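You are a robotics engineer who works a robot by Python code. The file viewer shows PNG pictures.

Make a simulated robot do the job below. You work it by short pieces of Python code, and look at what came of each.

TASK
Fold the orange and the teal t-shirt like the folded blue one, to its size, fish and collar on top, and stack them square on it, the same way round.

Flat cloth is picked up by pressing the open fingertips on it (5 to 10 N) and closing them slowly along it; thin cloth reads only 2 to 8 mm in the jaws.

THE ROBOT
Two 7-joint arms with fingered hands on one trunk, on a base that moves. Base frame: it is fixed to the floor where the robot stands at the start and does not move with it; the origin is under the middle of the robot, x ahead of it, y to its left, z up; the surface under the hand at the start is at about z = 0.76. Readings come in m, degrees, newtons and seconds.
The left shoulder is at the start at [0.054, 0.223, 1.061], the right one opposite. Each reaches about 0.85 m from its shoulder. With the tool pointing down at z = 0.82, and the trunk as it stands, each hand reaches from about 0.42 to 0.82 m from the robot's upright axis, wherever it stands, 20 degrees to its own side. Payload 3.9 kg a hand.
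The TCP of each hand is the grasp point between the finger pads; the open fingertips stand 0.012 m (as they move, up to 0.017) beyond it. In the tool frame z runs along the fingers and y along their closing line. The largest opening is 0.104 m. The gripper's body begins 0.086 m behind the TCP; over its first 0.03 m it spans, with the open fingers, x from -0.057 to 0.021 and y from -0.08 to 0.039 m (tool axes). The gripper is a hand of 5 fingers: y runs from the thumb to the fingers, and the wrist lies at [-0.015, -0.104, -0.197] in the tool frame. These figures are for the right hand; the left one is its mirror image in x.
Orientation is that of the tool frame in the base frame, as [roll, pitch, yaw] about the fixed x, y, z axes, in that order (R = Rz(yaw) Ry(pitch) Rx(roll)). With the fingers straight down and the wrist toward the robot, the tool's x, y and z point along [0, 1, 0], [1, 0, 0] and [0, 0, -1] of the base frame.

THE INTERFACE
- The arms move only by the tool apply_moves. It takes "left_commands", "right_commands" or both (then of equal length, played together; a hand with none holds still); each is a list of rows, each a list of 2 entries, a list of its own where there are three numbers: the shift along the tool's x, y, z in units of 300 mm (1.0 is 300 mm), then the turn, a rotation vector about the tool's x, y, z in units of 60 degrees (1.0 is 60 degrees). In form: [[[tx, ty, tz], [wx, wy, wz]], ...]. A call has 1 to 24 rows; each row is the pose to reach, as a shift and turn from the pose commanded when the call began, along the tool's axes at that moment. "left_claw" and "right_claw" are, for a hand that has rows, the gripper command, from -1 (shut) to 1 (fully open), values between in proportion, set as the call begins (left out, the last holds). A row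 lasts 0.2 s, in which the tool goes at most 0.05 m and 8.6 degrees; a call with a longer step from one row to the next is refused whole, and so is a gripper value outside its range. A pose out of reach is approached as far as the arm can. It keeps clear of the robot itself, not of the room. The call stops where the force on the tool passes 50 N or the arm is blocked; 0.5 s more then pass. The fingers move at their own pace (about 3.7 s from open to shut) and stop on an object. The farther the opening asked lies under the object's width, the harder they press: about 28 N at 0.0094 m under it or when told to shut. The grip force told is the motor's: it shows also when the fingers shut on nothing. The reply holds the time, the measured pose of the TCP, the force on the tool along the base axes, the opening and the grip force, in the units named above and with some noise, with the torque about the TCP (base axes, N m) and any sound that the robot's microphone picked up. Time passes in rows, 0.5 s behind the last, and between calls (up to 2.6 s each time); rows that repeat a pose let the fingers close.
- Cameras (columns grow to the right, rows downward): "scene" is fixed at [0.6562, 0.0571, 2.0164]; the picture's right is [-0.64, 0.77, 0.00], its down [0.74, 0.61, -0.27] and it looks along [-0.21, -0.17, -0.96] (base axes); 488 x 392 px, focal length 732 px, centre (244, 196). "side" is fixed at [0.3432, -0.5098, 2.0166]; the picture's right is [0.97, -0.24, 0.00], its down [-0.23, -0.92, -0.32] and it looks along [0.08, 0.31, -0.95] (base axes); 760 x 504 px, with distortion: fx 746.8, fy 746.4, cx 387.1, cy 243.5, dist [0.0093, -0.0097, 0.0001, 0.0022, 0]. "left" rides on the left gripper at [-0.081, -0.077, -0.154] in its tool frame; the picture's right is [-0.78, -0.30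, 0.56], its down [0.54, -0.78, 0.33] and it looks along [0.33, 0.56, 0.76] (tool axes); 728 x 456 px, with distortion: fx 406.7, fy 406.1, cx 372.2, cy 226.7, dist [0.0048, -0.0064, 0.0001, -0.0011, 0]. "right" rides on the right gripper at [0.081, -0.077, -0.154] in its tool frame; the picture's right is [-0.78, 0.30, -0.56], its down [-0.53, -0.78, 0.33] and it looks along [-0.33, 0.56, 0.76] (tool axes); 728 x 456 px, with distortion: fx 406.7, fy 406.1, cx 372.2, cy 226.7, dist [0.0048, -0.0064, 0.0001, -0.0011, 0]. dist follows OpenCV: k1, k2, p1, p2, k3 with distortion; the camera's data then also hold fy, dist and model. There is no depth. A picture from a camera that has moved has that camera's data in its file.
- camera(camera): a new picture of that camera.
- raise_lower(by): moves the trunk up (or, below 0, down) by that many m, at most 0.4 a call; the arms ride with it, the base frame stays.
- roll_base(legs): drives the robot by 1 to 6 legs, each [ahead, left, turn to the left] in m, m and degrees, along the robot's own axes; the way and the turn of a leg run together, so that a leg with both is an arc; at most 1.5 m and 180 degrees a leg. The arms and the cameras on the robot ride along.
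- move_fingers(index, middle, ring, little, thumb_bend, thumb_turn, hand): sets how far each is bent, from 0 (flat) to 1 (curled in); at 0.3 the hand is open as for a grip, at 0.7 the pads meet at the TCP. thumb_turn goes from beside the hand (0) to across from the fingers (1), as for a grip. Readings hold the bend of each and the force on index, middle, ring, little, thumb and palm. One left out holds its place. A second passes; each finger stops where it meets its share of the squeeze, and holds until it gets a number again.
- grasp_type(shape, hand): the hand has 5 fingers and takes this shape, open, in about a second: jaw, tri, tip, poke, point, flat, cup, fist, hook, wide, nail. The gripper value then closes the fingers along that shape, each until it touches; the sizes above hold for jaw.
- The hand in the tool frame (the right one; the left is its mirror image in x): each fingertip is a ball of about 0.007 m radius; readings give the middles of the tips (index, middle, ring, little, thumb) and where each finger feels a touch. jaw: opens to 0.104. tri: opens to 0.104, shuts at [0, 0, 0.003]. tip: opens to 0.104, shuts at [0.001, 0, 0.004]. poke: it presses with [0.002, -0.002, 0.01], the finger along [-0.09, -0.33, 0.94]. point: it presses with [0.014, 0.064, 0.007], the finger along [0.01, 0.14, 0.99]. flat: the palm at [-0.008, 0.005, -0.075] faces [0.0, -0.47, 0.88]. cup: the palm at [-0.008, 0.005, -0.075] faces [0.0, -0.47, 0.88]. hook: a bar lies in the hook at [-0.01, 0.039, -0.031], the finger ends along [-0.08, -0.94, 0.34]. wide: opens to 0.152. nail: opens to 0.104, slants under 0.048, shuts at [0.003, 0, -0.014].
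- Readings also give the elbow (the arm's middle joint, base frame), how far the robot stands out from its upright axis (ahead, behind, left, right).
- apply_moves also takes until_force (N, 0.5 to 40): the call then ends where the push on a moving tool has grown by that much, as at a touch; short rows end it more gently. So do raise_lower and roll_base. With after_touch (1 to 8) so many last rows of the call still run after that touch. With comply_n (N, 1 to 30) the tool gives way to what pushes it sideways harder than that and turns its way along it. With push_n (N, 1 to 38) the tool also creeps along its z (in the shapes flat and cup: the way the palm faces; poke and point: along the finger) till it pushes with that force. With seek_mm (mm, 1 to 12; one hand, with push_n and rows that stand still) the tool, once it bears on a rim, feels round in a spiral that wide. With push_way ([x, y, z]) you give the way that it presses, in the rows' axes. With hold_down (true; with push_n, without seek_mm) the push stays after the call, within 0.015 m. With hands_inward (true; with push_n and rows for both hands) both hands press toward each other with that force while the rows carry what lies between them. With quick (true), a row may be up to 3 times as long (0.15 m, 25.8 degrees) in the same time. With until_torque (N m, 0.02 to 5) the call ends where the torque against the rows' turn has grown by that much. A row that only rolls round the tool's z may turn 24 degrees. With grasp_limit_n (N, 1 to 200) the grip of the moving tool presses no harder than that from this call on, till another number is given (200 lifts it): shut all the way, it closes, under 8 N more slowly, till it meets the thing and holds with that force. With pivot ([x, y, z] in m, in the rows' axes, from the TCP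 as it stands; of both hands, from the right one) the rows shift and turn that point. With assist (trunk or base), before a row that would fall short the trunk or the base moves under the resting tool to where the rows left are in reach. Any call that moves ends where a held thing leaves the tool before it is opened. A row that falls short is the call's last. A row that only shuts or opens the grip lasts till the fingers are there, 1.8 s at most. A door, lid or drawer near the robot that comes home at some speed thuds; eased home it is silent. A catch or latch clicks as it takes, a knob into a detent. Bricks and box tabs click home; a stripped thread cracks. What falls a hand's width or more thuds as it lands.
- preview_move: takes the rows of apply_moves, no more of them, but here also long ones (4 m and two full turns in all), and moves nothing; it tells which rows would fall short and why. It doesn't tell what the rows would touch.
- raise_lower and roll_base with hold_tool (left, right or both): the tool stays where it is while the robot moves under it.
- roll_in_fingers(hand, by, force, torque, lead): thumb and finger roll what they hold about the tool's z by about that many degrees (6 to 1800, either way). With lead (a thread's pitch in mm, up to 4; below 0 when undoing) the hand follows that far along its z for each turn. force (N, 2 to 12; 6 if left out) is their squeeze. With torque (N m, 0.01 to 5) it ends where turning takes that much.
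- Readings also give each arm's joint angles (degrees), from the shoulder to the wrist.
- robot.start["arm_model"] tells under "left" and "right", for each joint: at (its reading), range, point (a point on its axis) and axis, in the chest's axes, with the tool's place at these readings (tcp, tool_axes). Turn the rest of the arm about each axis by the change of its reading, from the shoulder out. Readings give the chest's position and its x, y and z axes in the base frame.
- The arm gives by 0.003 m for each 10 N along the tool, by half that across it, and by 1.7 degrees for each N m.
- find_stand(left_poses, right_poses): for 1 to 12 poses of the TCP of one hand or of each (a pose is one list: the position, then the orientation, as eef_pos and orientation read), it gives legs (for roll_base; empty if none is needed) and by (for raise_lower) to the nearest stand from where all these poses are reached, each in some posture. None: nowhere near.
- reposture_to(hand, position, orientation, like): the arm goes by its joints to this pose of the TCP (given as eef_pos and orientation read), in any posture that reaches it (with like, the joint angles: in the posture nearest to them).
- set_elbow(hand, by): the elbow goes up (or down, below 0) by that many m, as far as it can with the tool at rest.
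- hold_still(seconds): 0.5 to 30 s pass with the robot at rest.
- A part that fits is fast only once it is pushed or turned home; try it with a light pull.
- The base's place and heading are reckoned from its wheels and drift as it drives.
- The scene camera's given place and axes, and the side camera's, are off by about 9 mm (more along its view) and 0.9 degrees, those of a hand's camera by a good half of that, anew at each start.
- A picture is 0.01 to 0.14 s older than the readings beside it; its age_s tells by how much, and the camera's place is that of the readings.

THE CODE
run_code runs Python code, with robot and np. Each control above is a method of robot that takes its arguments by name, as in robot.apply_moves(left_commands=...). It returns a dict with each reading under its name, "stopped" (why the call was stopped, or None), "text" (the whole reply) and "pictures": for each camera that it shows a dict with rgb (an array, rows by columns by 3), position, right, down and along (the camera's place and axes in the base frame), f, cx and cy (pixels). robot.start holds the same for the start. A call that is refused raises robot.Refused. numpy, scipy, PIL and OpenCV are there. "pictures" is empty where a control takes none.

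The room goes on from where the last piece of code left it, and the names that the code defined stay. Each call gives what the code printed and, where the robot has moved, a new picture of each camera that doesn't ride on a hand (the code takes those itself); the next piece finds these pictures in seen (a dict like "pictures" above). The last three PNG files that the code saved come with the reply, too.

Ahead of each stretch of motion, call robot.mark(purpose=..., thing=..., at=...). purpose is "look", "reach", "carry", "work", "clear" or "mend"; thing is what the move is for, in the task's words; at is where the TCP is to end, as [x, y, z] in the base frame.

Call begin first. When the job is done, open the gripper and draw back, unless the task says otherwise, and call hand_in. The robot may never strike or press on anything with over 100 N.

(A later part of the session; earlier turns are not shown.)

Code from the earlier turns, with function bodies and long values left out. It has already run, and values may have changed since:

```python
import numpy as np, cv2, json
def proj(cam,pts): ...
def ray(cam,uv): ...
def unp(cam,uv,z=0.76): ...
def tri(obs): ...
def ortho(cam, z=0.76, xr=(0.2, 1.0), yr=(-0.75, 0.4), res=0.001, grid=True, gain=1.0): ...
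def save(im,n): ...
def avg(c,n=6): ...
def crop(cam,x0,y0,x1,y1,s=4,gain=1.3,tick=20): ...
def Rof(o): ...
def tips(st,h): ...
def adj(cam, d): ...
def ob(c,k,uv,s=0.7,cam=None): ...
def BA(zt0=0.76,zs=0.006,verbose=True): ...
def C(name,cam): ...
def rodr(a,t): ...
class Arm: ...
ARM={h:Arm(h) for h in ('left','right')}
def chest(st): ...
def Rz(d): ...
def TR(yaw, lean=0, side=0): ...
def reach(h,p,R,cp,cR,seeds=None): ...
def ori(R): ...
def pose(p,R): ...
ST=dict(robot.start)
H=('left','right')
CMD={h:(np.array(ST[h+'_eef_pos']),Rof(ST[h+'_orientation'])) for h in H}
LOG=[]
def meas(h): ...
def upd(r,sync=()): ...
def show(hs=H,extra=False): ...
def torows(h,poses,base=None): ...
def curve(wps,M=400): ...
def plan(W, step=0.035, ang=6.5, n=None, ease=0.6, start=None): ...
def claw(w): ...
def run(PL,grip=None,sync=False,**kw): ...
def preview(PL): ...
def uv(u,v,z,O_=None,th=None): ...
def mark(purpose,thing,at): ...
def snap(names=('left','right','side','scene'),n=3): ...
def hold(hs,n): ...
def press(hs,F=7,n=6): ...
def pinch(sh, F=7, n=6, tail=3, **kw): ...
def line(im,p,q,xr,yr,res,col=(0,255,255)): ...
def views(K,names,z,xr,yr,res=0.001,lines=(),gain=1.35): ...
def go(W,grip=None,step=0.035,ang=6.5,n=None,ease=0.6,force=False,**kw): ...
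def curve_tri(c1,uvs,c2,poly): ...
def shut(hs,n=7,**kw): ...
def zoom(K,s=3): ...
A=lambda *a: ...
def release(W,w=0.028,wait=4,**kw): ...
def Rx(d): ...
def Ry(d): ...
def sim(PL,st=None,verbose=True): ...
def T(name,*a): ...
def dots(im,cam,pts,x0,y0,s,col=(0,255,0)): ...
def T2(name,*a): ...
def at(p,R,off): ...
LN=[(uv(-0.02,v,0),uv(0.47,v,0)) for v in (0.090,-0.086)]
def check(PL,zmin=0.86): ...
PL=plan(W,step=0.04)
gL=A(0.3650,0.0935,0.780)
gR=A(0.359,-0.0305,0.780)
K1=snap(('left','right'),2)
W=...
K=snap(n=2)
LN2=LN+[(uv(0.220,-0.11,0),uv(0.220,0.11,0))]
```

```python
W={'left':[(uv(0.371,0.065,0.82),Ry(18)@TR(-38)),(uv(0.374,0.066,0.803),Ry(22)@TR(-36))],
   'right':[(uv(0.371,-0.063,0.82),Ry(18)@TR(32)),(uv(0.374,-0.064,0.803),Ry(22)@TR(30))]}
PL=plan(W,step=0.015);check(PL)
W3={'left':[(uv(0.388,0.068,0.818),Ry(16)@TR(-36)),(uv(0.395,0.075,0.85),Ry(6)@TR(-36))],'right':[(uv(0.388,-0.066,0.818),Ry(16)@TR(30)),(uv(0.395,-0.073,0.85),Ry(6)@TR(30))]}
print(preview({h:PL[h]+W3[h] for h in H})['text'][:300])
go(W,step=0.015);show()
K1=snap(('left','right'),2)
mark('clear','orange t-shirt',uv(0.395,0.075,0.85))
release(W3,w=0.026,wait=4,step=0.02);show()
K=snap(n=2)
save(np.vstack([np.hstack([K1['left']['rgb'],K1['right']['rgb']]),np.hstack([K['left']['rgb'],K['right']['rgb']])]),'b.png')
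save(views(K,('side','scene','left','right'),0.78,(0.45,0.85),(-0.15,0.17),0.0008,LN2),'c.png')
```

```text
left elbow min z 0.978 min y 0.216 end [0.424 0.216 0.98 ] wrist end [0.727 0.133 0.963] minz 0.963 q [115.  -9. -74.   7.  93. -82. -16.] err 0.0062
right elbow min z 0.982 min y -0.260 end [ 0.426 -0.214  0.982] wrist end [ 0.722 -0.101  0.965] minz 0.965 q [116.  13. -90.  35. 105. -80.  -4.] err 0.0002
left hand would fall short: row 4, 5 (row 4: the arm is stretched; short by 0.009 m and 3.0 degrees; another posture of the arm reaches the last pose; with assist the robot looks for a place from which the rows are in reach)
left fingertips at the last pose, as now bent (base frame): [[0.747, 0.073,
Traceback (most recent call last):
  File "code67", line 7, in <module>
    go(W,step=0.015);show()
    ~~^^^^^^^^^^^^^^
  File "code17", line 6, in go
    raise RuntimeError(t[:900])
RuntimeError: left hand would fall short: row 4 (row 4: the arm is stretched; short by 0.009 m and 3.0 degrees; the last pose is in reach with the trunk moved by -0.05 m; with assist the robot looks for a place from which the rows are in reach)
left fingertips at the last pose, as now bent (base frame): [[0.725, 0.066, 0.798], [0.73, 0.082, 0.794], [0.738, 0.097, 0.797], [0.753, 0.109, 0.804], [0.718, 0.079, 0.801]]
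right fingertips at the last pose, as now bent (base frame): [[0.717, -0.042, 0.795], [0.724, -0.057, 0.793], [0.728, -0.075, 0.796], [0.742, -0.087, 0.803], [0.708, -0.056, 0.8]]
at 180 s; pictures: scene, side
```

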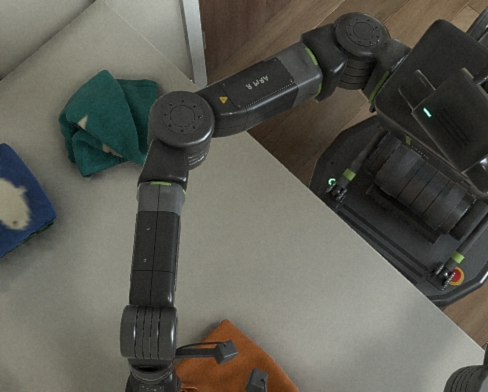

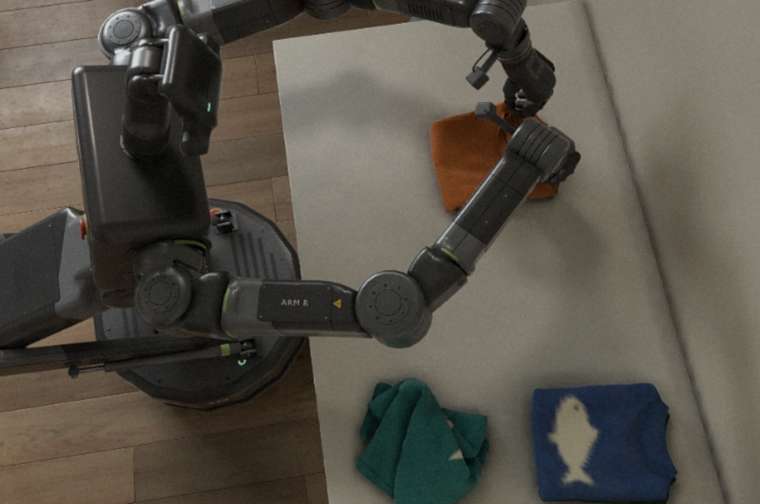

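```python
W={'left':[(uv(0.371,0.065,0.82),Ry(14)@TR(-37)),(uv(0.374,0.066,0.803),Ry(16)@TR(-35))],
   'right':[(uv(0.371,-0.063,0.82),Ry(16)@TR(32)),(uv(0.374,-0.064,0.803),Ry(20)@TR(30))]}
W3={'left':[(uv(0.390,0.068,0.817),Ry(10)@TR(-35)),(uv(0.398,0.075,0.85),Ry(2)@TR(-35))],'right':[(uv(0.390,-0.066,0.817),Ry(14)@TR(30)),(uv(0.398,-0.073,0.85),Ry(4)@TR(30))]}
mark('work','orange t-shirt',W['left'][-1][0])
go(W,step=0.015);show()
K1=snap(('left','right'),2)
mark('clear','orange t-shirt',uv(0.395,0.075,0.85))
release(W3,w=0.026,wait=4,step=0.02);show()
K=snap(n=2)
save(np.vstack([np.hstack([K1['left']['rgb'],K1['right']['rgb']]),np.hstack([K['left']['rgb'],K['right']['rgb']])]),'b.png')
save(views(K,('side','scene','left','right'),0.78,(0.45,0.85),(-0.15,0.17),0.0008,LN2),'c.png')
```

```text
t=181.7 stopped: None
  l [0.722, 0.0765, 0.8027] [-166.8, 8.8, 55.9] F [0.0, 0.2, 0.0] w 0.0 g 7.0 elb [0.429, 0.281, 0.966]
  r [0.7144, -0.0513, 0.8011] [-162.5, -9.9, 118.7] F [0.2, -0.1, 0.3] w 0.0 g 7.0 elb [0.42, -0.229, 0.982]
t=185.0 stopped: None
  l [0.7457, 0.0837, 0.85] [-178.1, 1.1, 54.9] F [0.0, 0.3, -0.4] w 0.0256 g 0.1 elb [0.426, 0.32, 0.985]
  r [0.7382, -0.0617, 0.8479] [-176.2, -2.2, 120.3] F [-0.1, -0.3, 0.0] w 0.0253 g 0.0 elb [0.405, -0.272, 1.007]
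at 185 s; pictures: scene, side, b.png, c.png
```

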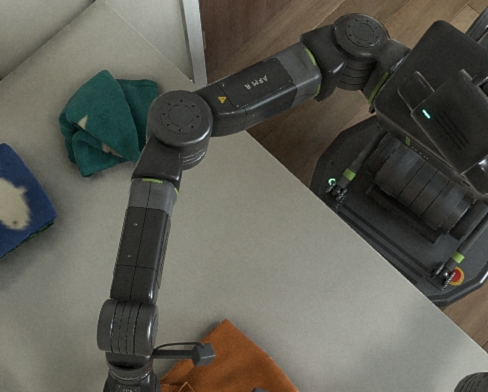

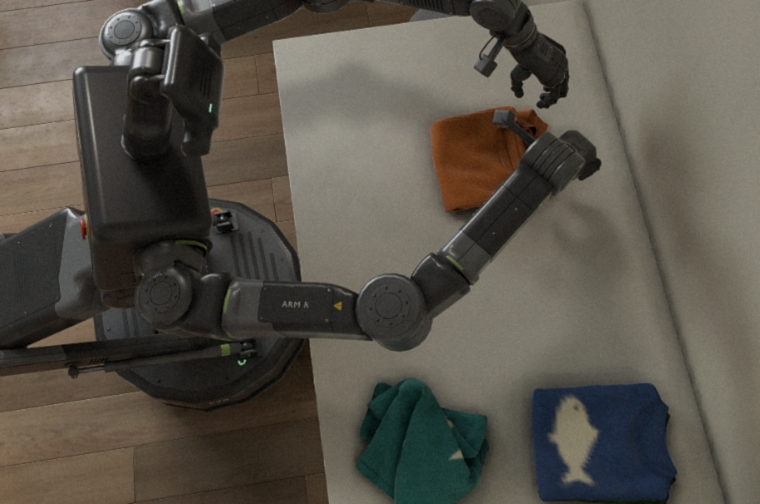

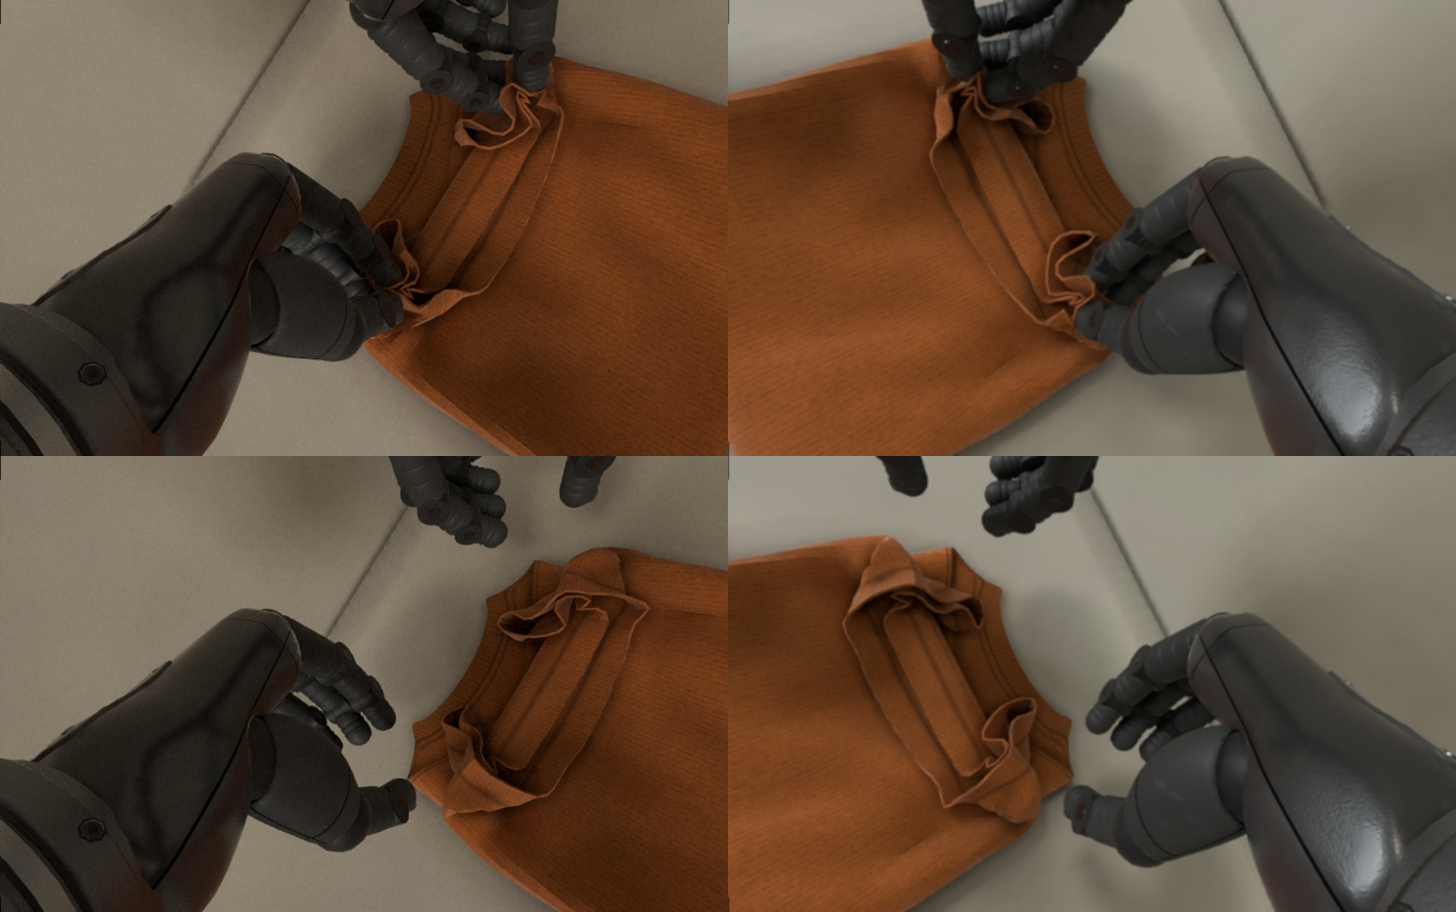

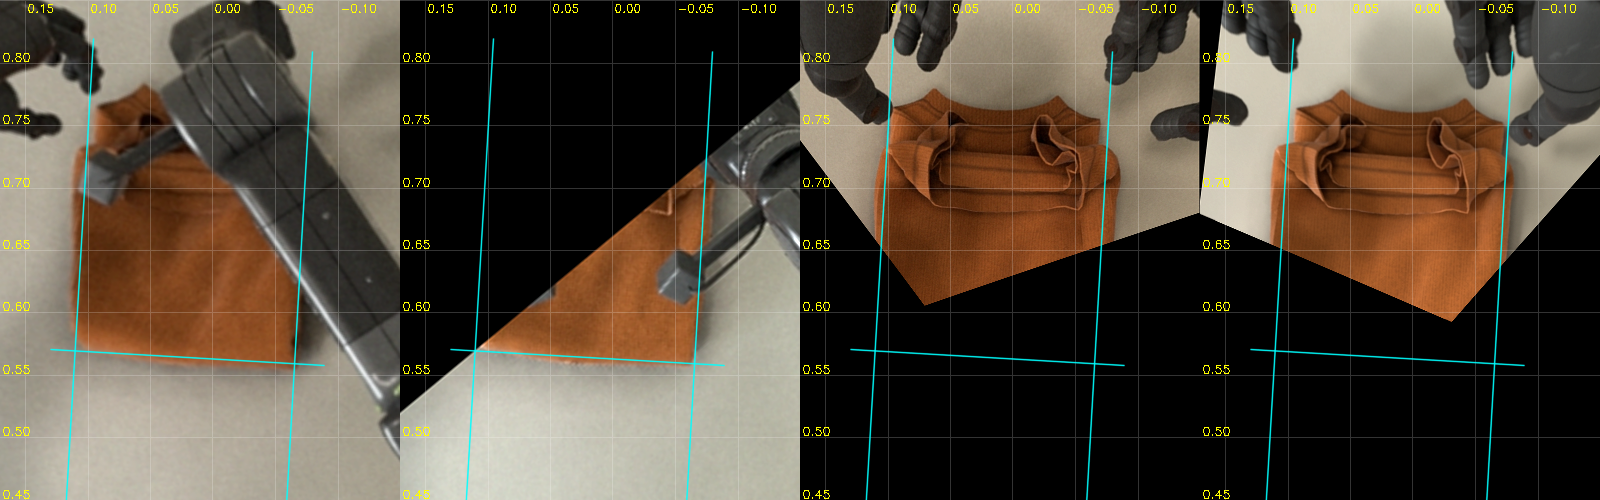

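```python
SN=np.array([0.587,-0.483]);STH=-12.7
def su(u,v,z): return uv(u,v,z,SN,STH)
def SR(yaw,tilt): return Rz(STH)@Ry(-tilt)@TR(yaw)
def fake(bx,by,hd,bow=True,q=None):
    c0,R_=( (A(0.066,0,0.9536),Ry(19.2)) if bow else (A(0.016,0,1.067),Ry(8.9)) )
    st={'chest position':A(bx,by,0)+Rz(hd)@c0,'chest axes':(Rz(hd)@R_).T}
    for h in H: st[h+'_joint angles']=(q or ST)[h+'_joint angles']
    return st
def lay(zs):
    return {'left':[(su(0.21,0.062,zs+0.24),SR(-40,25)),(su(0.19,0.062,zs+0.19),SR(-40,30)),(su(0.10,0.062,zs+0.12),SR(-40,35)),(su(0.012,0.062,zs+0.015),SR(-40,35))],
            'right':[(su(0.21,-0.062,zs+0.24),SR(12,25)),(su(0.19,-0.062,zs+0.19),SR(12,30)),(su(0.10,-0.062,zs+0.12),SR(12,35)),(su(0.012,-0.062,zs+0.015),SR(12,35))]}
res=[]
for bow in (True,False):
 for bx,by,hd in [(0.0,-0.05,-25),(0.03,-0.1,-20),(0.03,-0.1,-30),(0.05,-0.15,-15),(0.05,-0.15,-25),(0.0,-0.15,-25),(0.05,-0.2,-15),(0.05,-0.05,-35),(0.0,-0.2,-20)]:
    st=fake(bx,by,hd,bow)
    L=lay(0.80);s0={h:(A(bx,by,0)+Rz(hd)@A(0.62,0.065 if h=='left' else -0.065,1.03),Rz(hd)@L[h][0][1]) for h in H}
    PL=plan(L,step=0.04,start=s0);PL={h:[s0[h]]*2+PL[h] for h in H}
    o=sim(PL,st,False);cp,cR=chest(st);txt=''
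    for h in H:
        E,Wr,Q=o[h];err=max(np.linalg.norm(cp+cR@ARM[h].fk(np.radians(q))[0]-p[0]) for q,p in zip(Q[2:],PL[h][2:]))
        txt+=' | %s err %.3f q4min %.0f elbz %.2f wall %.3f'%(h[0],err,Q[2:,3].min(),E[2:,2].min(),(E[:,1]+0.636+0.092*E[:,0])[2:].min())
    print(bow,bx,by,hd,txt)
```

```text
True 0.0 -0.05 -25  | l err 0.077 q4min 7 elbz 1.01 wall 0.540 | r err 0.063 q4min 10 elbz 0.94 wall 0.036
True 0.03 -0.1 -20  | l err 0.048 q4min 7 elbz 1.02 wall 0.531 | r err 0.007 q4min 7 elbz 0.94 wall -0.019
True 0.03 -0.1 -30  | l err 0.011 q4min 7 elbz 0.98 wall 0.509 | r err 0.040 q4min 7 elbz 0.94 wall -0.010
True 0.05 -0.15 -15  | l err 0.027 q4min 7 elbz 0.99 wall 0.518 | r err 0.000 q4min 47 elbz 0.95 wall -0.066
True 0.05 -0.15 -25  | l err 0.000 q4min 29 elbz 0.97 wall 0.551 | r err 0.000 q4min 30 elbz 0.95 wall -0.061
True 0.0 -0.15 -25  | l err 0.017 q4min 9 elbz 0.97 wall 0.479 | r err 0.163 q4min 5 elbz 0.96 wall 0.047
True 0.05 -0.2 -15  | l err 0.185 q4min 5 elbz 0.98 wall 0.465 | r err 0.000 q4min 54 elbz 0.96 wall -0.104
True 0.05 -0.05 -35  | l err 0.152 q4min 5 elbz 0.97 wall 0.472 | r err 0.057 q4min 11 elbz 0.93 wall 0.037
True 0.0 -0.2 -20  | l err 0.015 q4min 7 elbz 0.96 wall 0.469 | r err 0.005 q4min 7 elbz 0.96 wall -0.087
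False 0.0 -0.05 -25  | l err 0.094 q4min 5 elbz 0.99 wall 0.554 | r err 0.087 q4min 5 elbz 0.98 wall 0.153
False 0.03 -0.1 -20  | l err 0.062 q4min 5 elbz 1.08 wall 0.540 | r err 0.138 q4min 5 elbz 0.98 wall 0.114
False 0.03 -0.1 -30  | l err 0.131 q4min 5 elbz 1.00 wall 0.475 | r err 0.090 q4min 5 elbz 0.96 wall 0.042
False 0.05 -0.15 -15  | l err 0.035 q4min 5 elbz 1.04 wall 0.523 | r err 0.000 q4min 41 elbz 1.01 wall -0.039
False 0.05 -0.15 -25  | l err 0.000 q4min 18 elbz 1.01 wall 0.535 | r err 0.003 q4min 7 elbz 0.98 wall -0.023
False 0.0 -0.15 -25  | l err 0.130 q4min 5 elbz 1.00 wall 0.456 | r err 0.128 q4min 5 elbz 0.98 wall 0.057
False 0.05 -0.2 -15  | l err 0.164 q4min 5 elbz 1.00 wall 0.473 | r err 0.000 q4min 49 elbz 1.02 wall -0.076
False 0.05 -0.05 -35  | l err 0.122 q4min 5 elbz 1.00 wall 0.496 | r err 0.092 q4min 5 elbz 0.98 wall 0.135
False 0.0 -0.2 -20  | l err 0.143 q4min 5 elbz 1.00 wall 0.437 | r err 0.160 q4min 5 elbz 0.98 wall 0.025
at 185 s; pictures: none, as the robot has not moved
```

```python
s0=A(0.637,0.022,0.80);s1=A(0.505,-0.02,0.782)
WA={'right':[(A(0.68,-0.02,0.86),TR(-5)),(A(0.645,0.018,0.845),TR(-36)),(s0,TR(-46))],'left':[(A(0.69,0.17,0.885),TR(-35)),(A(0.62,0.26,0.90),TR(-35)),(A(0.58,0.28,0.90),TR(-35))]}
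PA=plan(WA,step=0.03);
PB=plan({'right':[((s0+s1)/2-[0,0,0.009],TR(43)),(s1,TR(132))]},n=24,ease=0.15,start={'right':(s0-[0,0,0.018],TR(-46))})
o=check({'right':PA['right']+PB['right']});print(np.round(o['right'][2][len(PA['right'])::4]))
print(len(PA['right']),preview(PA)['text'][:200])
print(preview({'right':PA['right'][::3]+PB['right'][1::2],'left':PA['left'][::3]+[PA['left'][-1]]*12})['text'][:400])
```

```text
right elbow min z 0.963 min y -0.360 end [ 0.392 -0.32   0.963] wrist end [ 0.564 -0.063  0.935] minz 0.935 q [113.  32. -89.  86. 129. -85. -79.] err 0.0002
[[ 129.    9. -110.   83.   77.  -90.  112.]
 [ 130.   20. -110.   99.   70.  -75.   94.]
 [ 130.   31. -109.  107.   71.  -58.   65.]
 [ 127.   39. -106.  106.   91.  -46.   18.]
 [ 119.   40.  -97.   99.  115.  -55.  -30.]
 [ 115.   36.  -91.   91.  126.  -73.  -62.]]
16 every row is in reach
left fingertips at the last pose, as now bent (base frame): [[0.593, 0.263, 0.896], [0.603, 0.277, 0.896], [0.613, 0.291, 0.9], [0.623, 0.3, 0.912], [0.563, 0.291, 0.897]]
right 
every row is in reach
left fingertips at the last pose, as now bent (base frame): [[0.593, 0.263, 0.896], [0.603, 0.277, 0.896], [0.613, 0.291, 0.9], [0.623, 0.3, 0.912], [0.563, 0.291, 0.897]]
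right fingertips at the last pose, as now bent (base frame): [[0.487, -0.009, 0.777], [0.499, 0.002, 0.777], [0.511, 0.014, 0.781], [0.521, 0.026, 0.793], [0.519, -0.036, 0.778]]
at 185 s; pictures: scene, side
```

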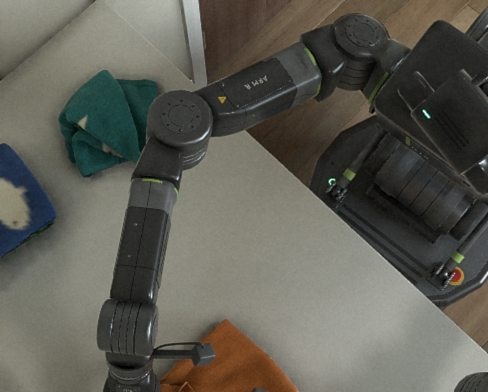

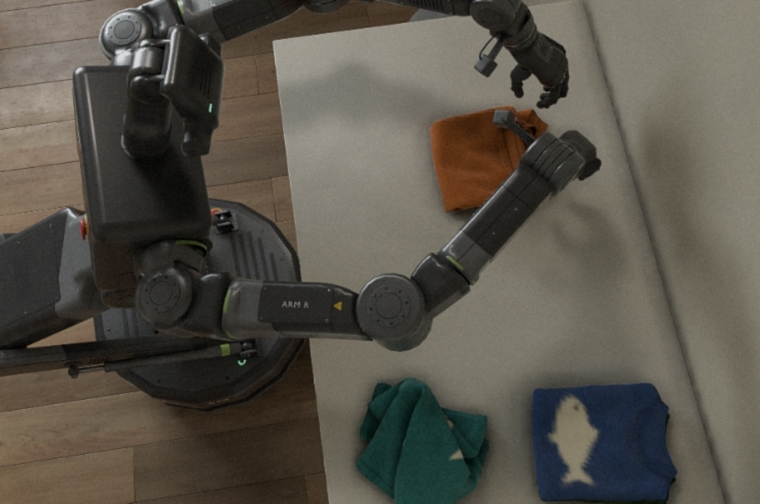

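```python
mark('reach','orange t-shirt',s0-[0,0,0.018])
WA['right'][-1]=(A(0.637,0.022,0.797),TR(-46))
go(WA,grip={'right':0.104},step=0.03)
r=press(['right'],3,6);show(['right'],True);CMD['right']=(meas('right')[0],CMD['right'][1])
z=CMD['right'][0][2]
mark('work','orange t-shirt',[0.54,0.035,z])
go({'right':[(A(0.607,0.026,z),TR(6))]},n=8,ease=0.3,push_n=3);show(['right'])
K=snap(n=2)
save(np.hstack([K['left']['rgb'],K['right']['rgb']]),'b.png')
save(views(K,('side','scene','left'),0.775,(0.4,0.85),(-0.17,0.2),0.0008),'c.png')
```

```text
t=191.1 stopped: None
  r [0.6369, 0.0225, 0.788] [179.9, 0.0, 44.1] F [0.0, -0.1, 0.3] w 0.0958 g 0.1 elb [0.413, -0.178, 1.046]
    ff [0.0, 0.0, 0.0, 0.0, 0.0, 0.0] tips [[0.0052, 0.0576, 0.0036], [-0.0116, 0.0583, 0.0035], [-0.0283, 0.0596, 0.0004], [-0.0427, 0.0575, -0.019], [0.0002, -0.0591, 0.0016]] q [128.9, 5.9, -110.2, 78.3, 79.3, -92.6, 115.2]
t=193.4 stopped: None
  r [0.6067, 0.0255, 0.7801] [-179.9, 0.2, 96.2] F [0.4, -0.7, 0.9] w 0.0955 g 0.0 elb [0.395, -0.279, 1.035]
at 194 s; pictures: scene, side, b.png, c.png
```

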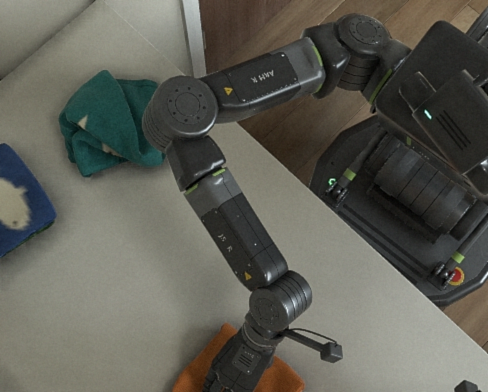

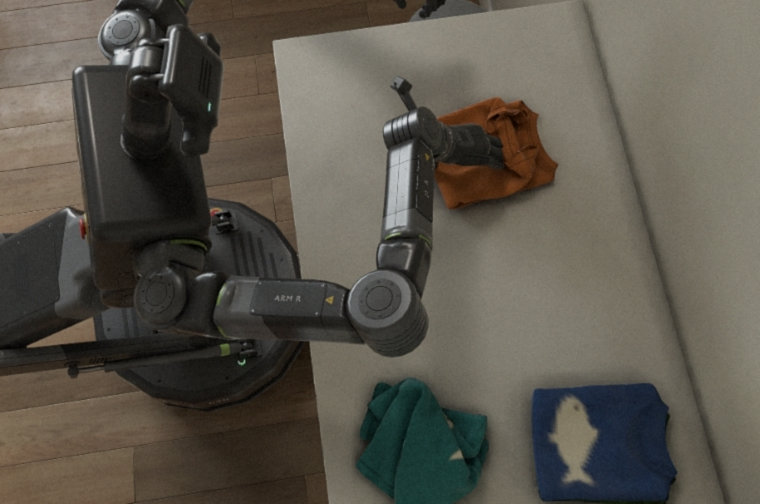

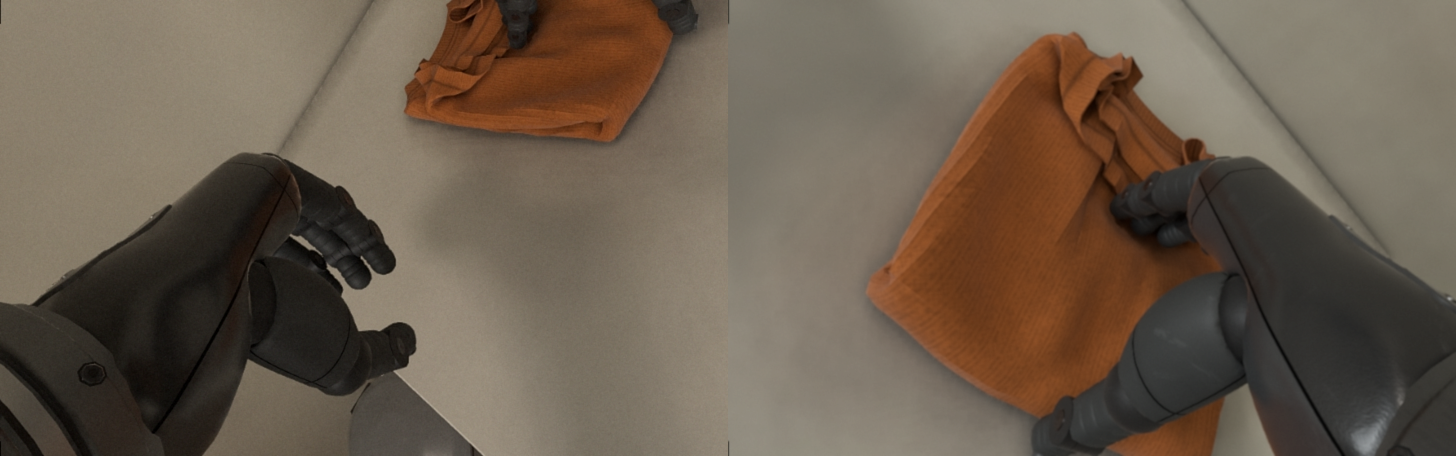

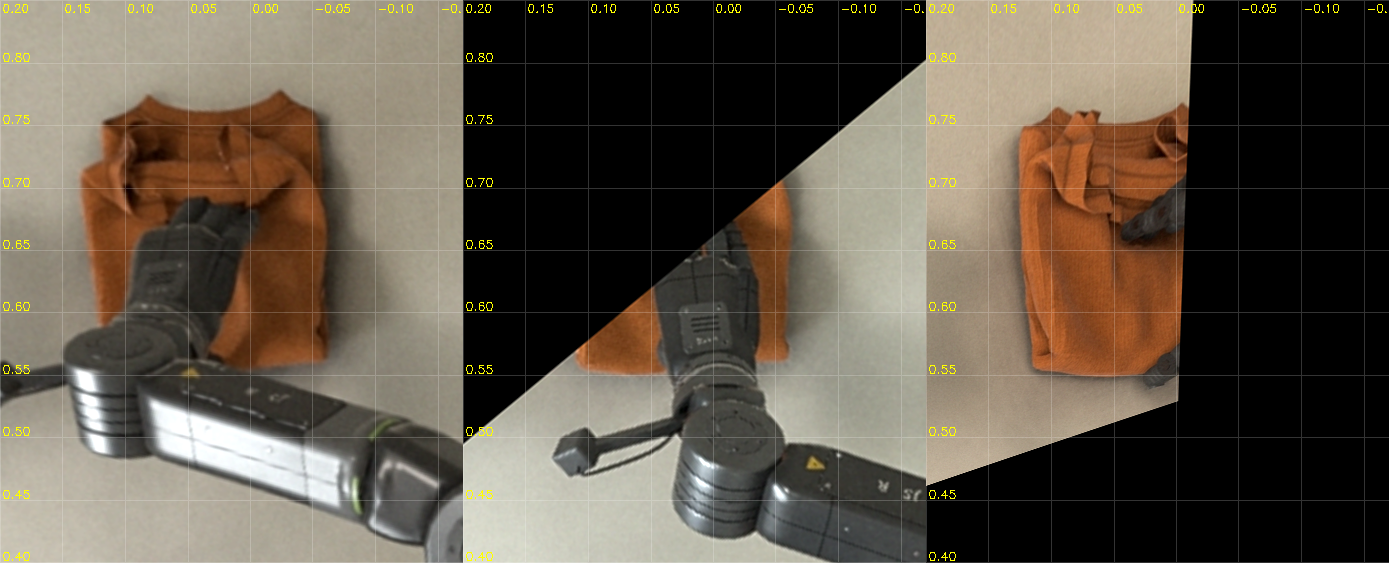

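```python
import inspect
K=snap(['scene','side','left','right'])
show(H)
```

```text
t=193.4 stopped: None
  l [0.5804, 0.2798, 0.9001] [179.9, 0.0, 55.0] F [-0.1, 0.3, 0.0] w 0.0256 g 0.1 elb [0.299, 0.543, 0.978]
  r [0.6067, 0.0255, 0.7801] [-179.9, 0.2, 96.2] F [0.4, -0.7, 0.9] w 0.0955 g 0.0 elb [0.395, -0.279, 1.035]
at 198 s; pictures: none, as the robot has not moved
```

```python
save(np.hstack([cv2.resize(K['side']['rgb'],None,fx=1.3,fy=1.3)]),'a.png')
save(views(K,['scene','side'],0.775,(0.25,0.95),(-0.66,0.36),0.0013),'b.png')
save(np.hstack([K['left']['rgb'],K['right']['rgb']]),'c.png')
```

```text
at 198 s; pictures: a.png, b.png, c.png
```

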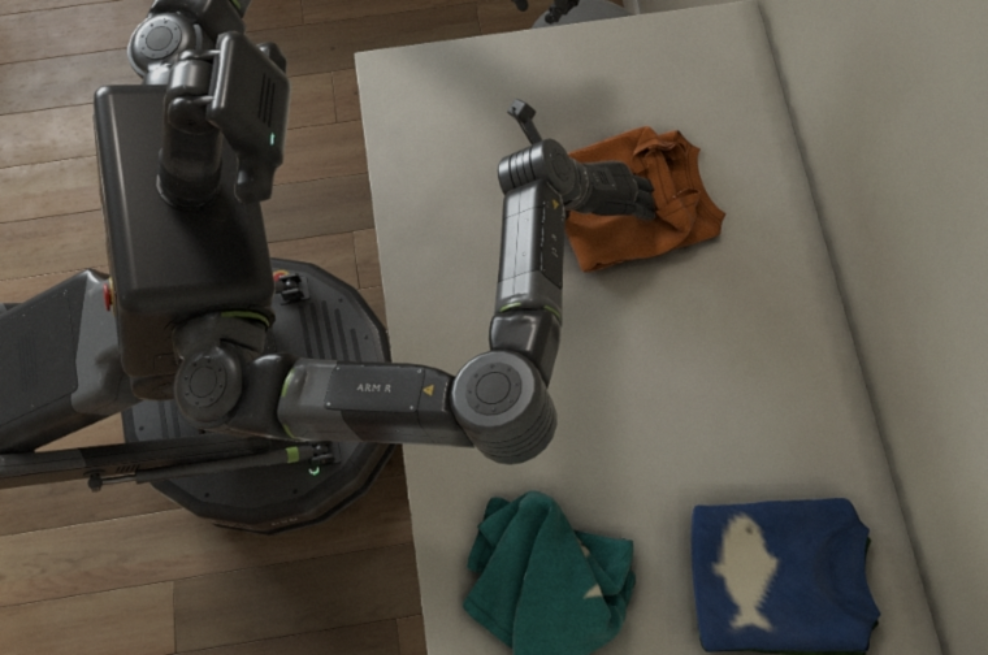

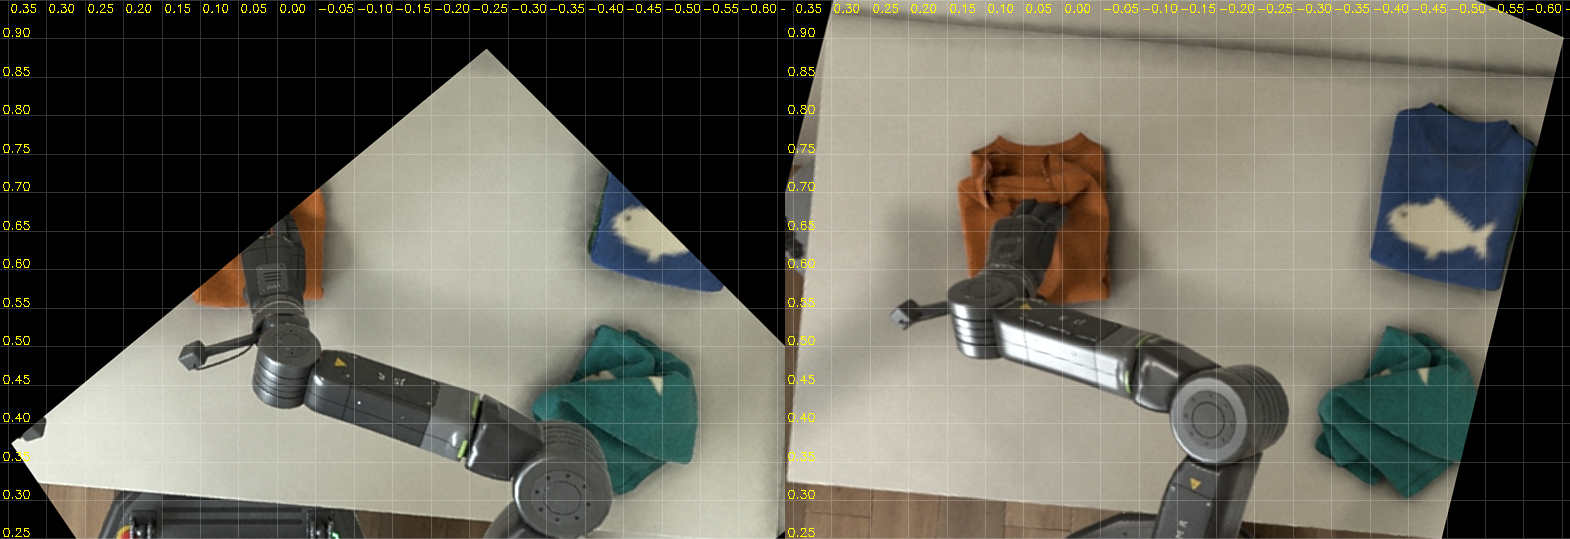

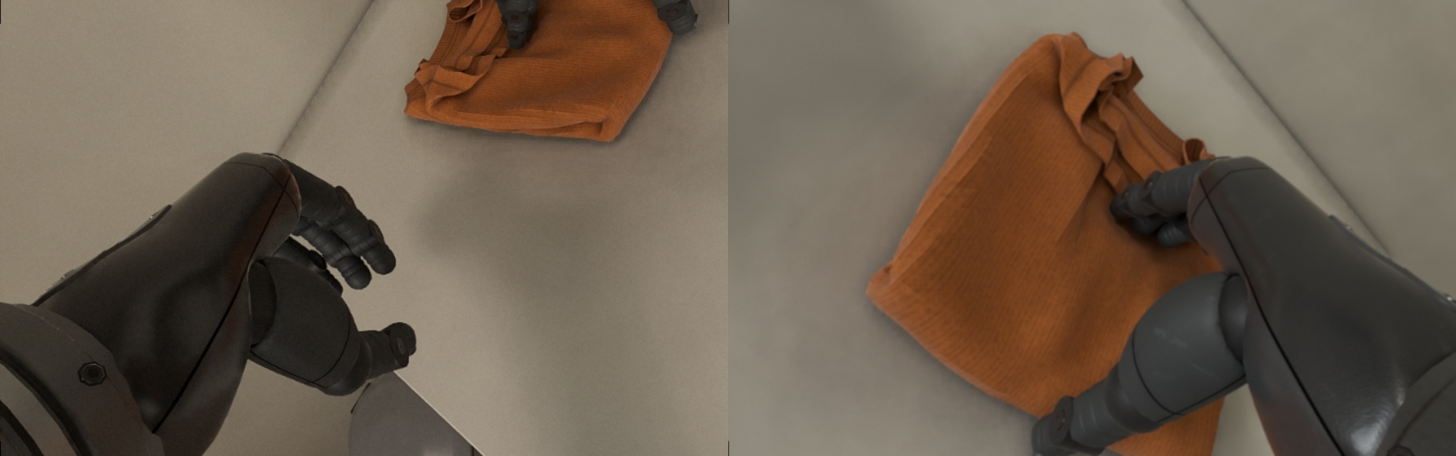

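```python
mark('mend','orange t-shirt',(0.635,0.035,0.778))
W={'right':[(A(0.610,0.027,0.812),TR(2)),(A(0.628,0.033,0.818),TR(-36)),(A(0.635,0.035,0.800),TR(-46)),(A(0.635,0.035,0.779),TR(-46))]}
PL=plan(W,step=0.02);check(PL)
go(W,step=0.02);show(['right'],True)
press(['right'],5,6);show(['right'],True)
K=snap(['side','left','right'],2)
save(np.hstack([K['left']['rgb'],K['right']['rgb']]),'c.png')
```

```text
right elbow min z 1.035 min y -0.277 end [ 0.419 -0.166  1.035] wrist end [0.575 0.076 0.932] minz 0.932 q [ 127.    4. -109.   77.   78.  -93.  116.] err 0.0001
t=200.8 stopped: None
  r [0.6353, 0.0354, 0.7801] [-180.0, 0.3, 44.3] F [-0.9, -0.2, 3.6] w 0.0958 g 0.0 elb [0.416, -0.167, 1.038]
    ff [0.0, 0.0, 0.0, 0.0, 0.0, 0.0] tips [[0.0059, 0.0589, 0.0028], [-0.0116, 0.0583, 0.0035], [-0.0283, 0.0599, 0.0001], [-0.0427, 0.0575, -0.019], [-0.0002, -0.0593, 0.0005]] q [127.5, 4.0, -109.7, 76.7, 78.8, -93.1, 115.5]
t=202.7 stopped: None
  r [0.6348, 0.0352, 0.7791] [179.7, 0.3, 44.3] F [-0.2, -0.4, 4.5] w 0.0895 g 0.0 elb [0.416, -0.167, 1.038]
    ff [0.0, 0.1, 0.0, 0.1, 0.0, 0.0] tips [[0.0064, 0.0553, 0.0034], [-0.0112, 0.0595, 0.0023], [-0.0283, 0.0599, 0.0001], [-0.0427, 0.0575, -0.019], [-0.0001, -0.0563, 0.0008]] q [127.5, 3.9, -109.8, 76.9, 78.6, -93.1, 115.8]
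at 203 s; pictures: scene, side, c.png
```

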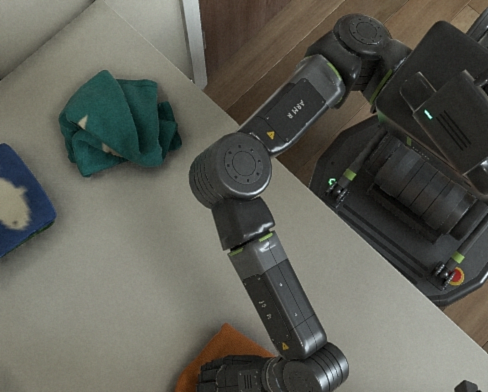

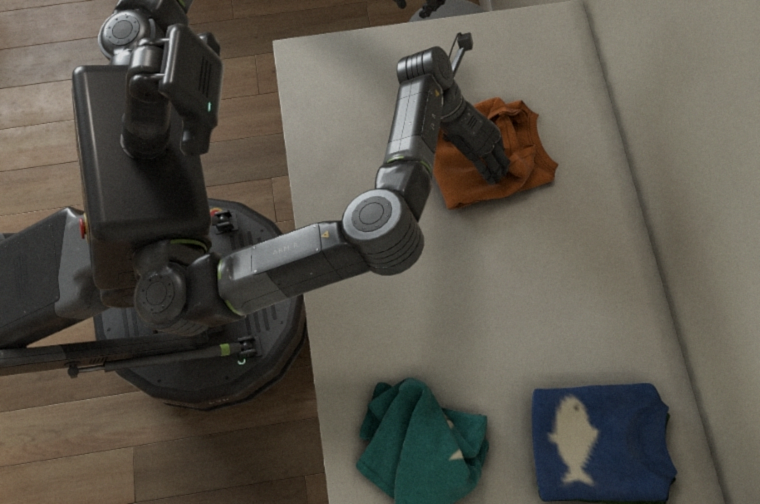

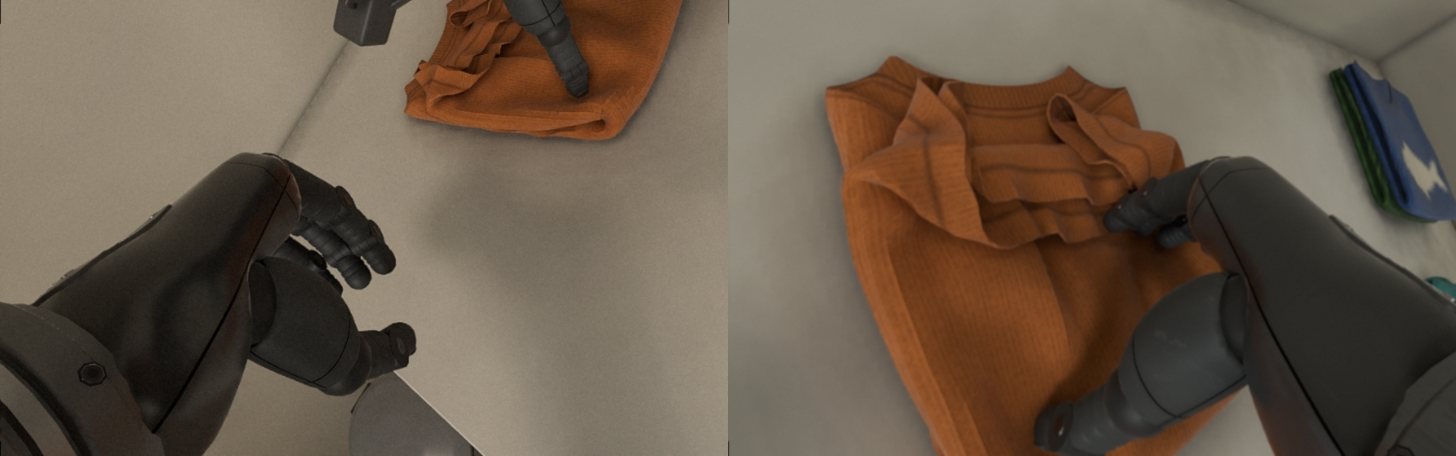

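```python
show(['right'])
CMD['right']=(meas('right')[0],TR(-46))
zz=CMD['right'][0][2]
W={'right':[(A(0.600,0.025,zz),TR(14))]}
PL=plan(W,step=0.02,ang=6.5,ease=0.4);check(PL)
mark('work','orange t-shirt',(0.600,0.025,zz))
go(W,step=0.02,ang=6.5,ease=0.4,push_n=5);show(['right'],True)
K=snap(['side','left','right'],2)
save(np.hstack([K['left']['rgb'],K['right']['rgb']]),'c.png')
```

```text
t=202.7 stopped: None
  r [0.6348, 0.0352, 0.7791] [179.7, 0.3, 44.3] F [-0.2, -0.4, 4.5] w 0.0895 g 0.0 elb [0.416, -0.167, 1.038]
right elbow min z 1.038 min y -0.290 end [ 0.39  -0.29   1.038] wrist end [ 0.534 -0.007  0.932] minz 0.932 q [ 129.   27. -108.  103.   70.  -61.   71.] err 0.0000
t=206.5 stopped: None
  r [0.6016, 0.0247, 0.7794] [179.5, -0.2, 103.8] F [0.8, -0.9, 4.9] w 0.0895 g 0.0 elb [0.39, -0.295, 1.027]
    ff [0.1, 0.0, 0.0, 0.0, 0.0, 0.0] tips [[0.0065, 0.0501, 0.0049], [-0.0111, 0.0582, 0.0037], [-0.0283, 0.0599, 0.0001], [-0.0427, 0.0575, -0.019], [0.0009, -0.0545, 0.0011]] q [126.8, 27.1, -105.5, 102.9, 68.1, -62.7, 70.6]
at 207 s; pictures: scene, side, c.png
```

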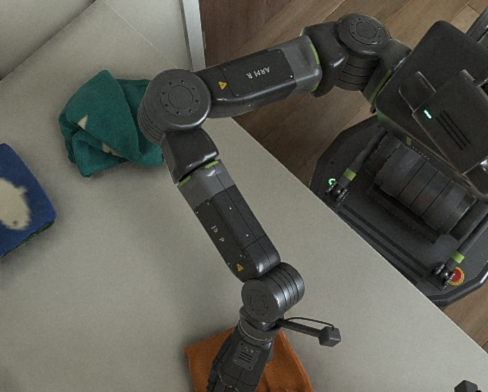

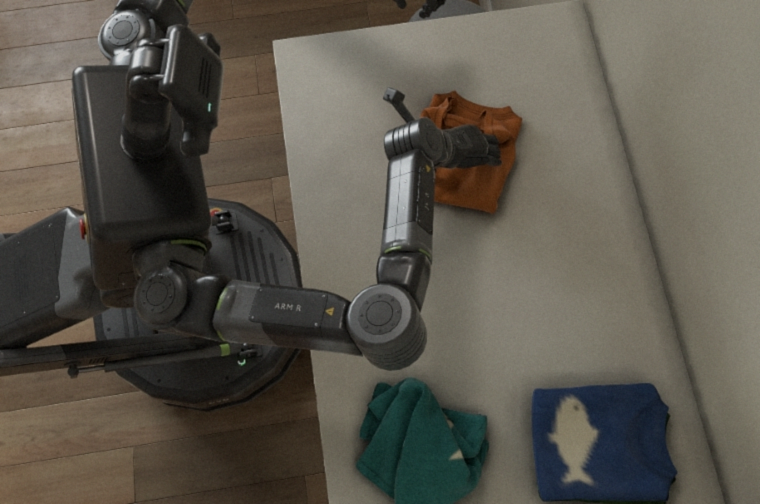

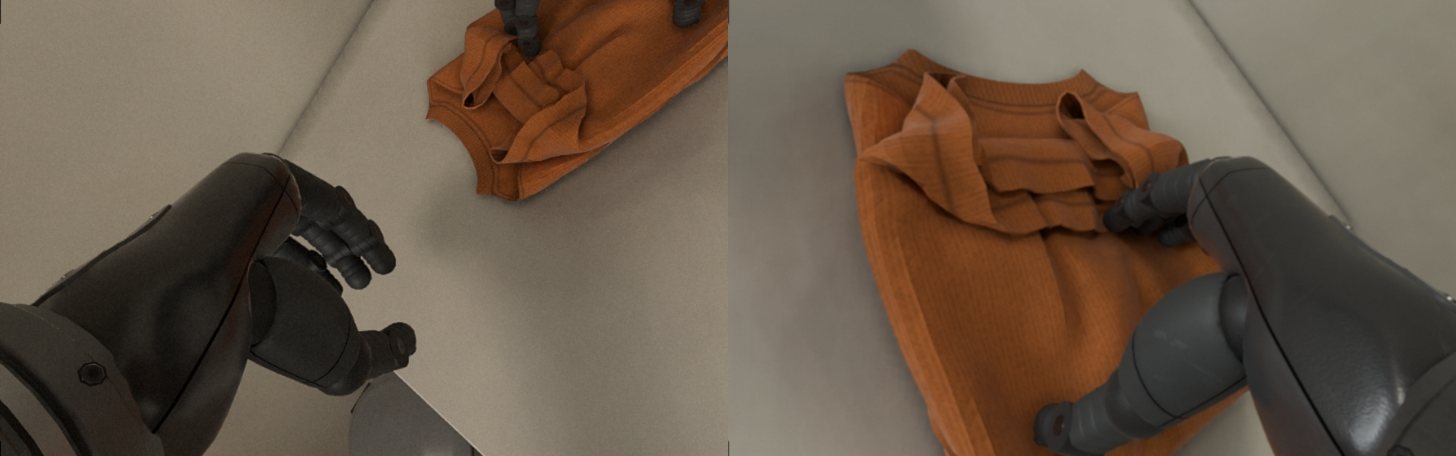

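```python
CMD['right']=(meas('right')[0],TR(14))
zz=CMD['right'][0][2]
W={'right':[(A(0.565,0.012,zz),TR(74)),(A(0.535,0.0,zz),TR(135))]}
PL=plan(W,step=0.02,ang=6.8,ease=0.4);print(len(PL['right']));check(PL)
mark('work','orange t-shirt',(0.535,0.0,zz))
go(W,step=0.02,ang=6.8,ease=0.4,push_n=5);show(['right'],True)
K=snap(['side','scene','left','right'],2)
save(np.hstack([K['left']['rgb'],K['right']['rgb']]),'c.png')
save(views(K,['scene','side'],0.775,(0.30,0.75),(-0.22,0.22),0.0007),'b.png')
```

```text
22
right elbow min z 0.952 min y -0.341 end [ 0.41  -0.28   0.952] wrist end [ 0.596 -0.04   0.933] minz 0.933 q [111.  25. -86.  75. 127. -91. -83.] err 0.0001
t=212.3 stopped: None
  r [0.5341, 0.001, 0.7794] [179.5, 0.0, -135.2] F [1.2, 0.5, 5.1] w 0.0885 g 0.1 elb [0.409, -0.281, 0.937]
    ff [0.0, 0.0, 0.1, 0.1, 0.1, 0.1] tips [[0.0061, 0.048, 0.0047], [-0.0106, 0.0599, 0.0031], [-0.0283, 0.0599, 0.0001], [-0.0427, 0.0575, -0.019], [0.0009, -0.0545, 0.0011]] q [107.7, 24.5, -80.6, 74.9, 123.7, -93.2, -81.1]
at 213 s; pictures: scene, side, c.png, b.png
```

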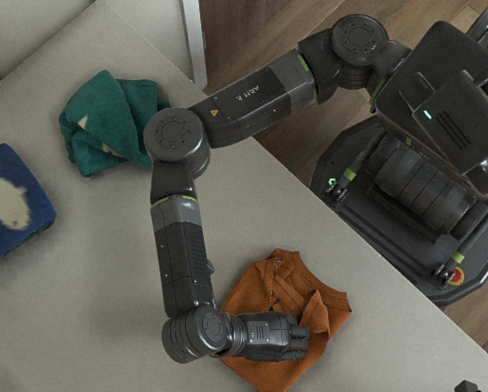

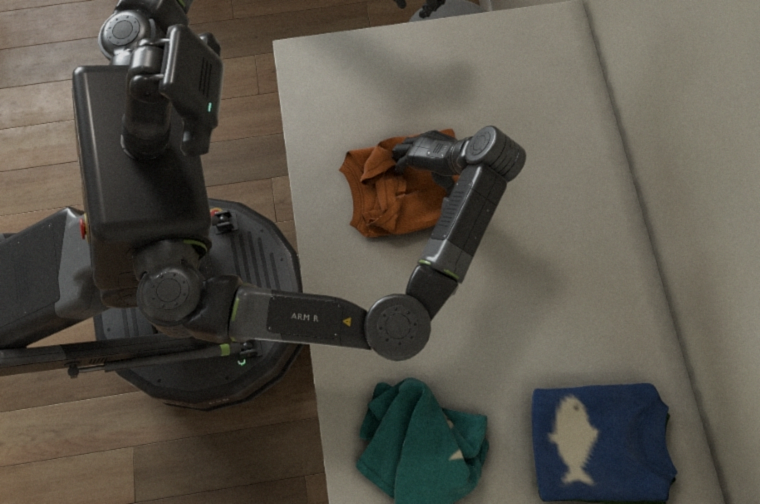

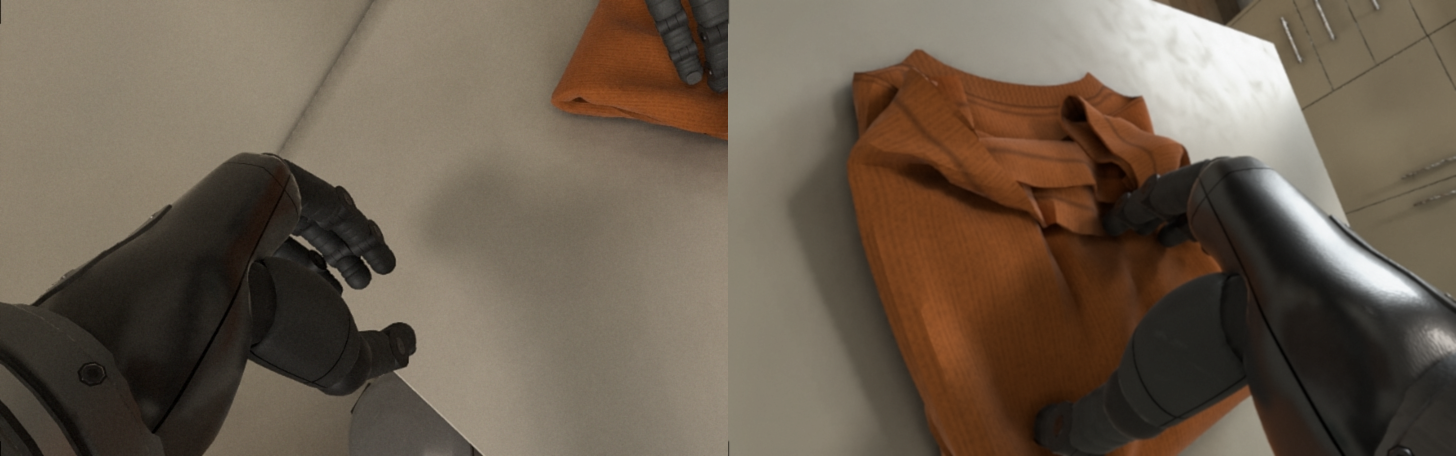

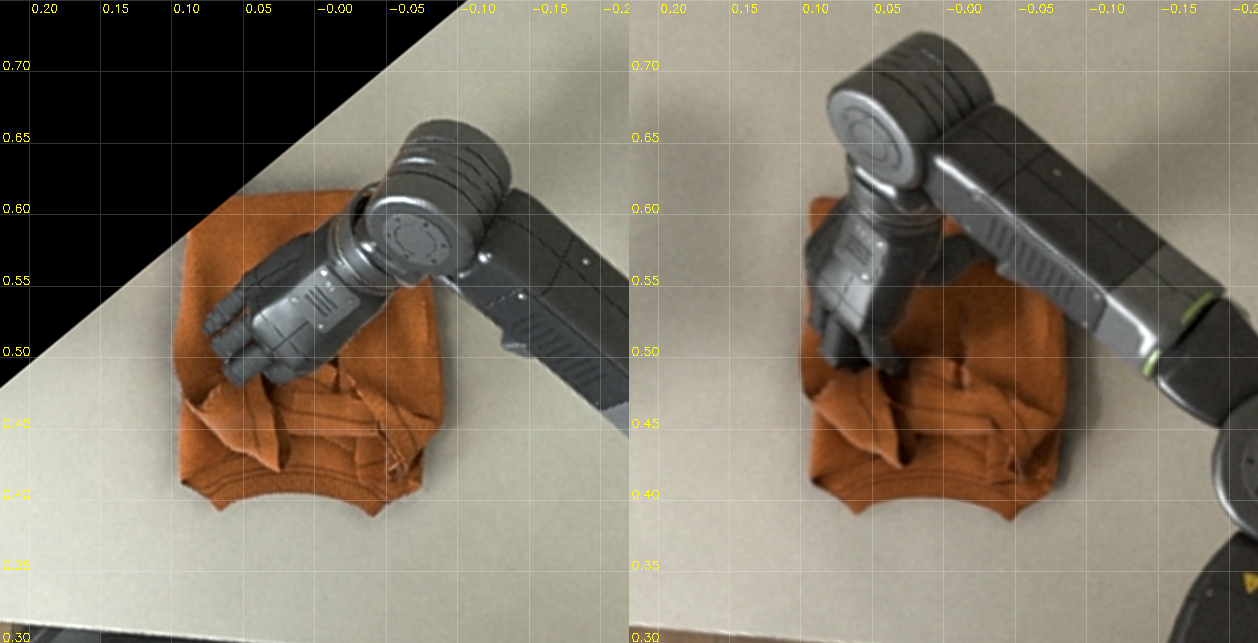

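```python
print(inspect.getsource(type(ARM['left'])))
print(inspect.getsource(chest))
print({k:v for k,v in ST.items() if not k.startswith(('left','right','text'))})
print(robot.start['arm_model']['right'])
for L in LOG:
    pass
import collections
seenc=collections.OrderedDict()
for L in LOG:
    if 'chest position' in L: seenc[tuple(np.round(L['chest position'],2))]=(L['time_s'],np.round(np.degrees(np.arcsin(-np.array(L['chest axes'])[0][2])),1))
print(seenc)
```

```text
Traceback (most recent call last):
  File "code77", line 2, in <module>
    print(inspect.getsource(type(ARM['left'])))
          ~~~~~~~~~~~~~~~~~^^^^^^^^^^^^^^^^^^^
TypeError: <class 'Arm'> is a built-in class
at 213 s; pictures: none, as the robot has not moved
```

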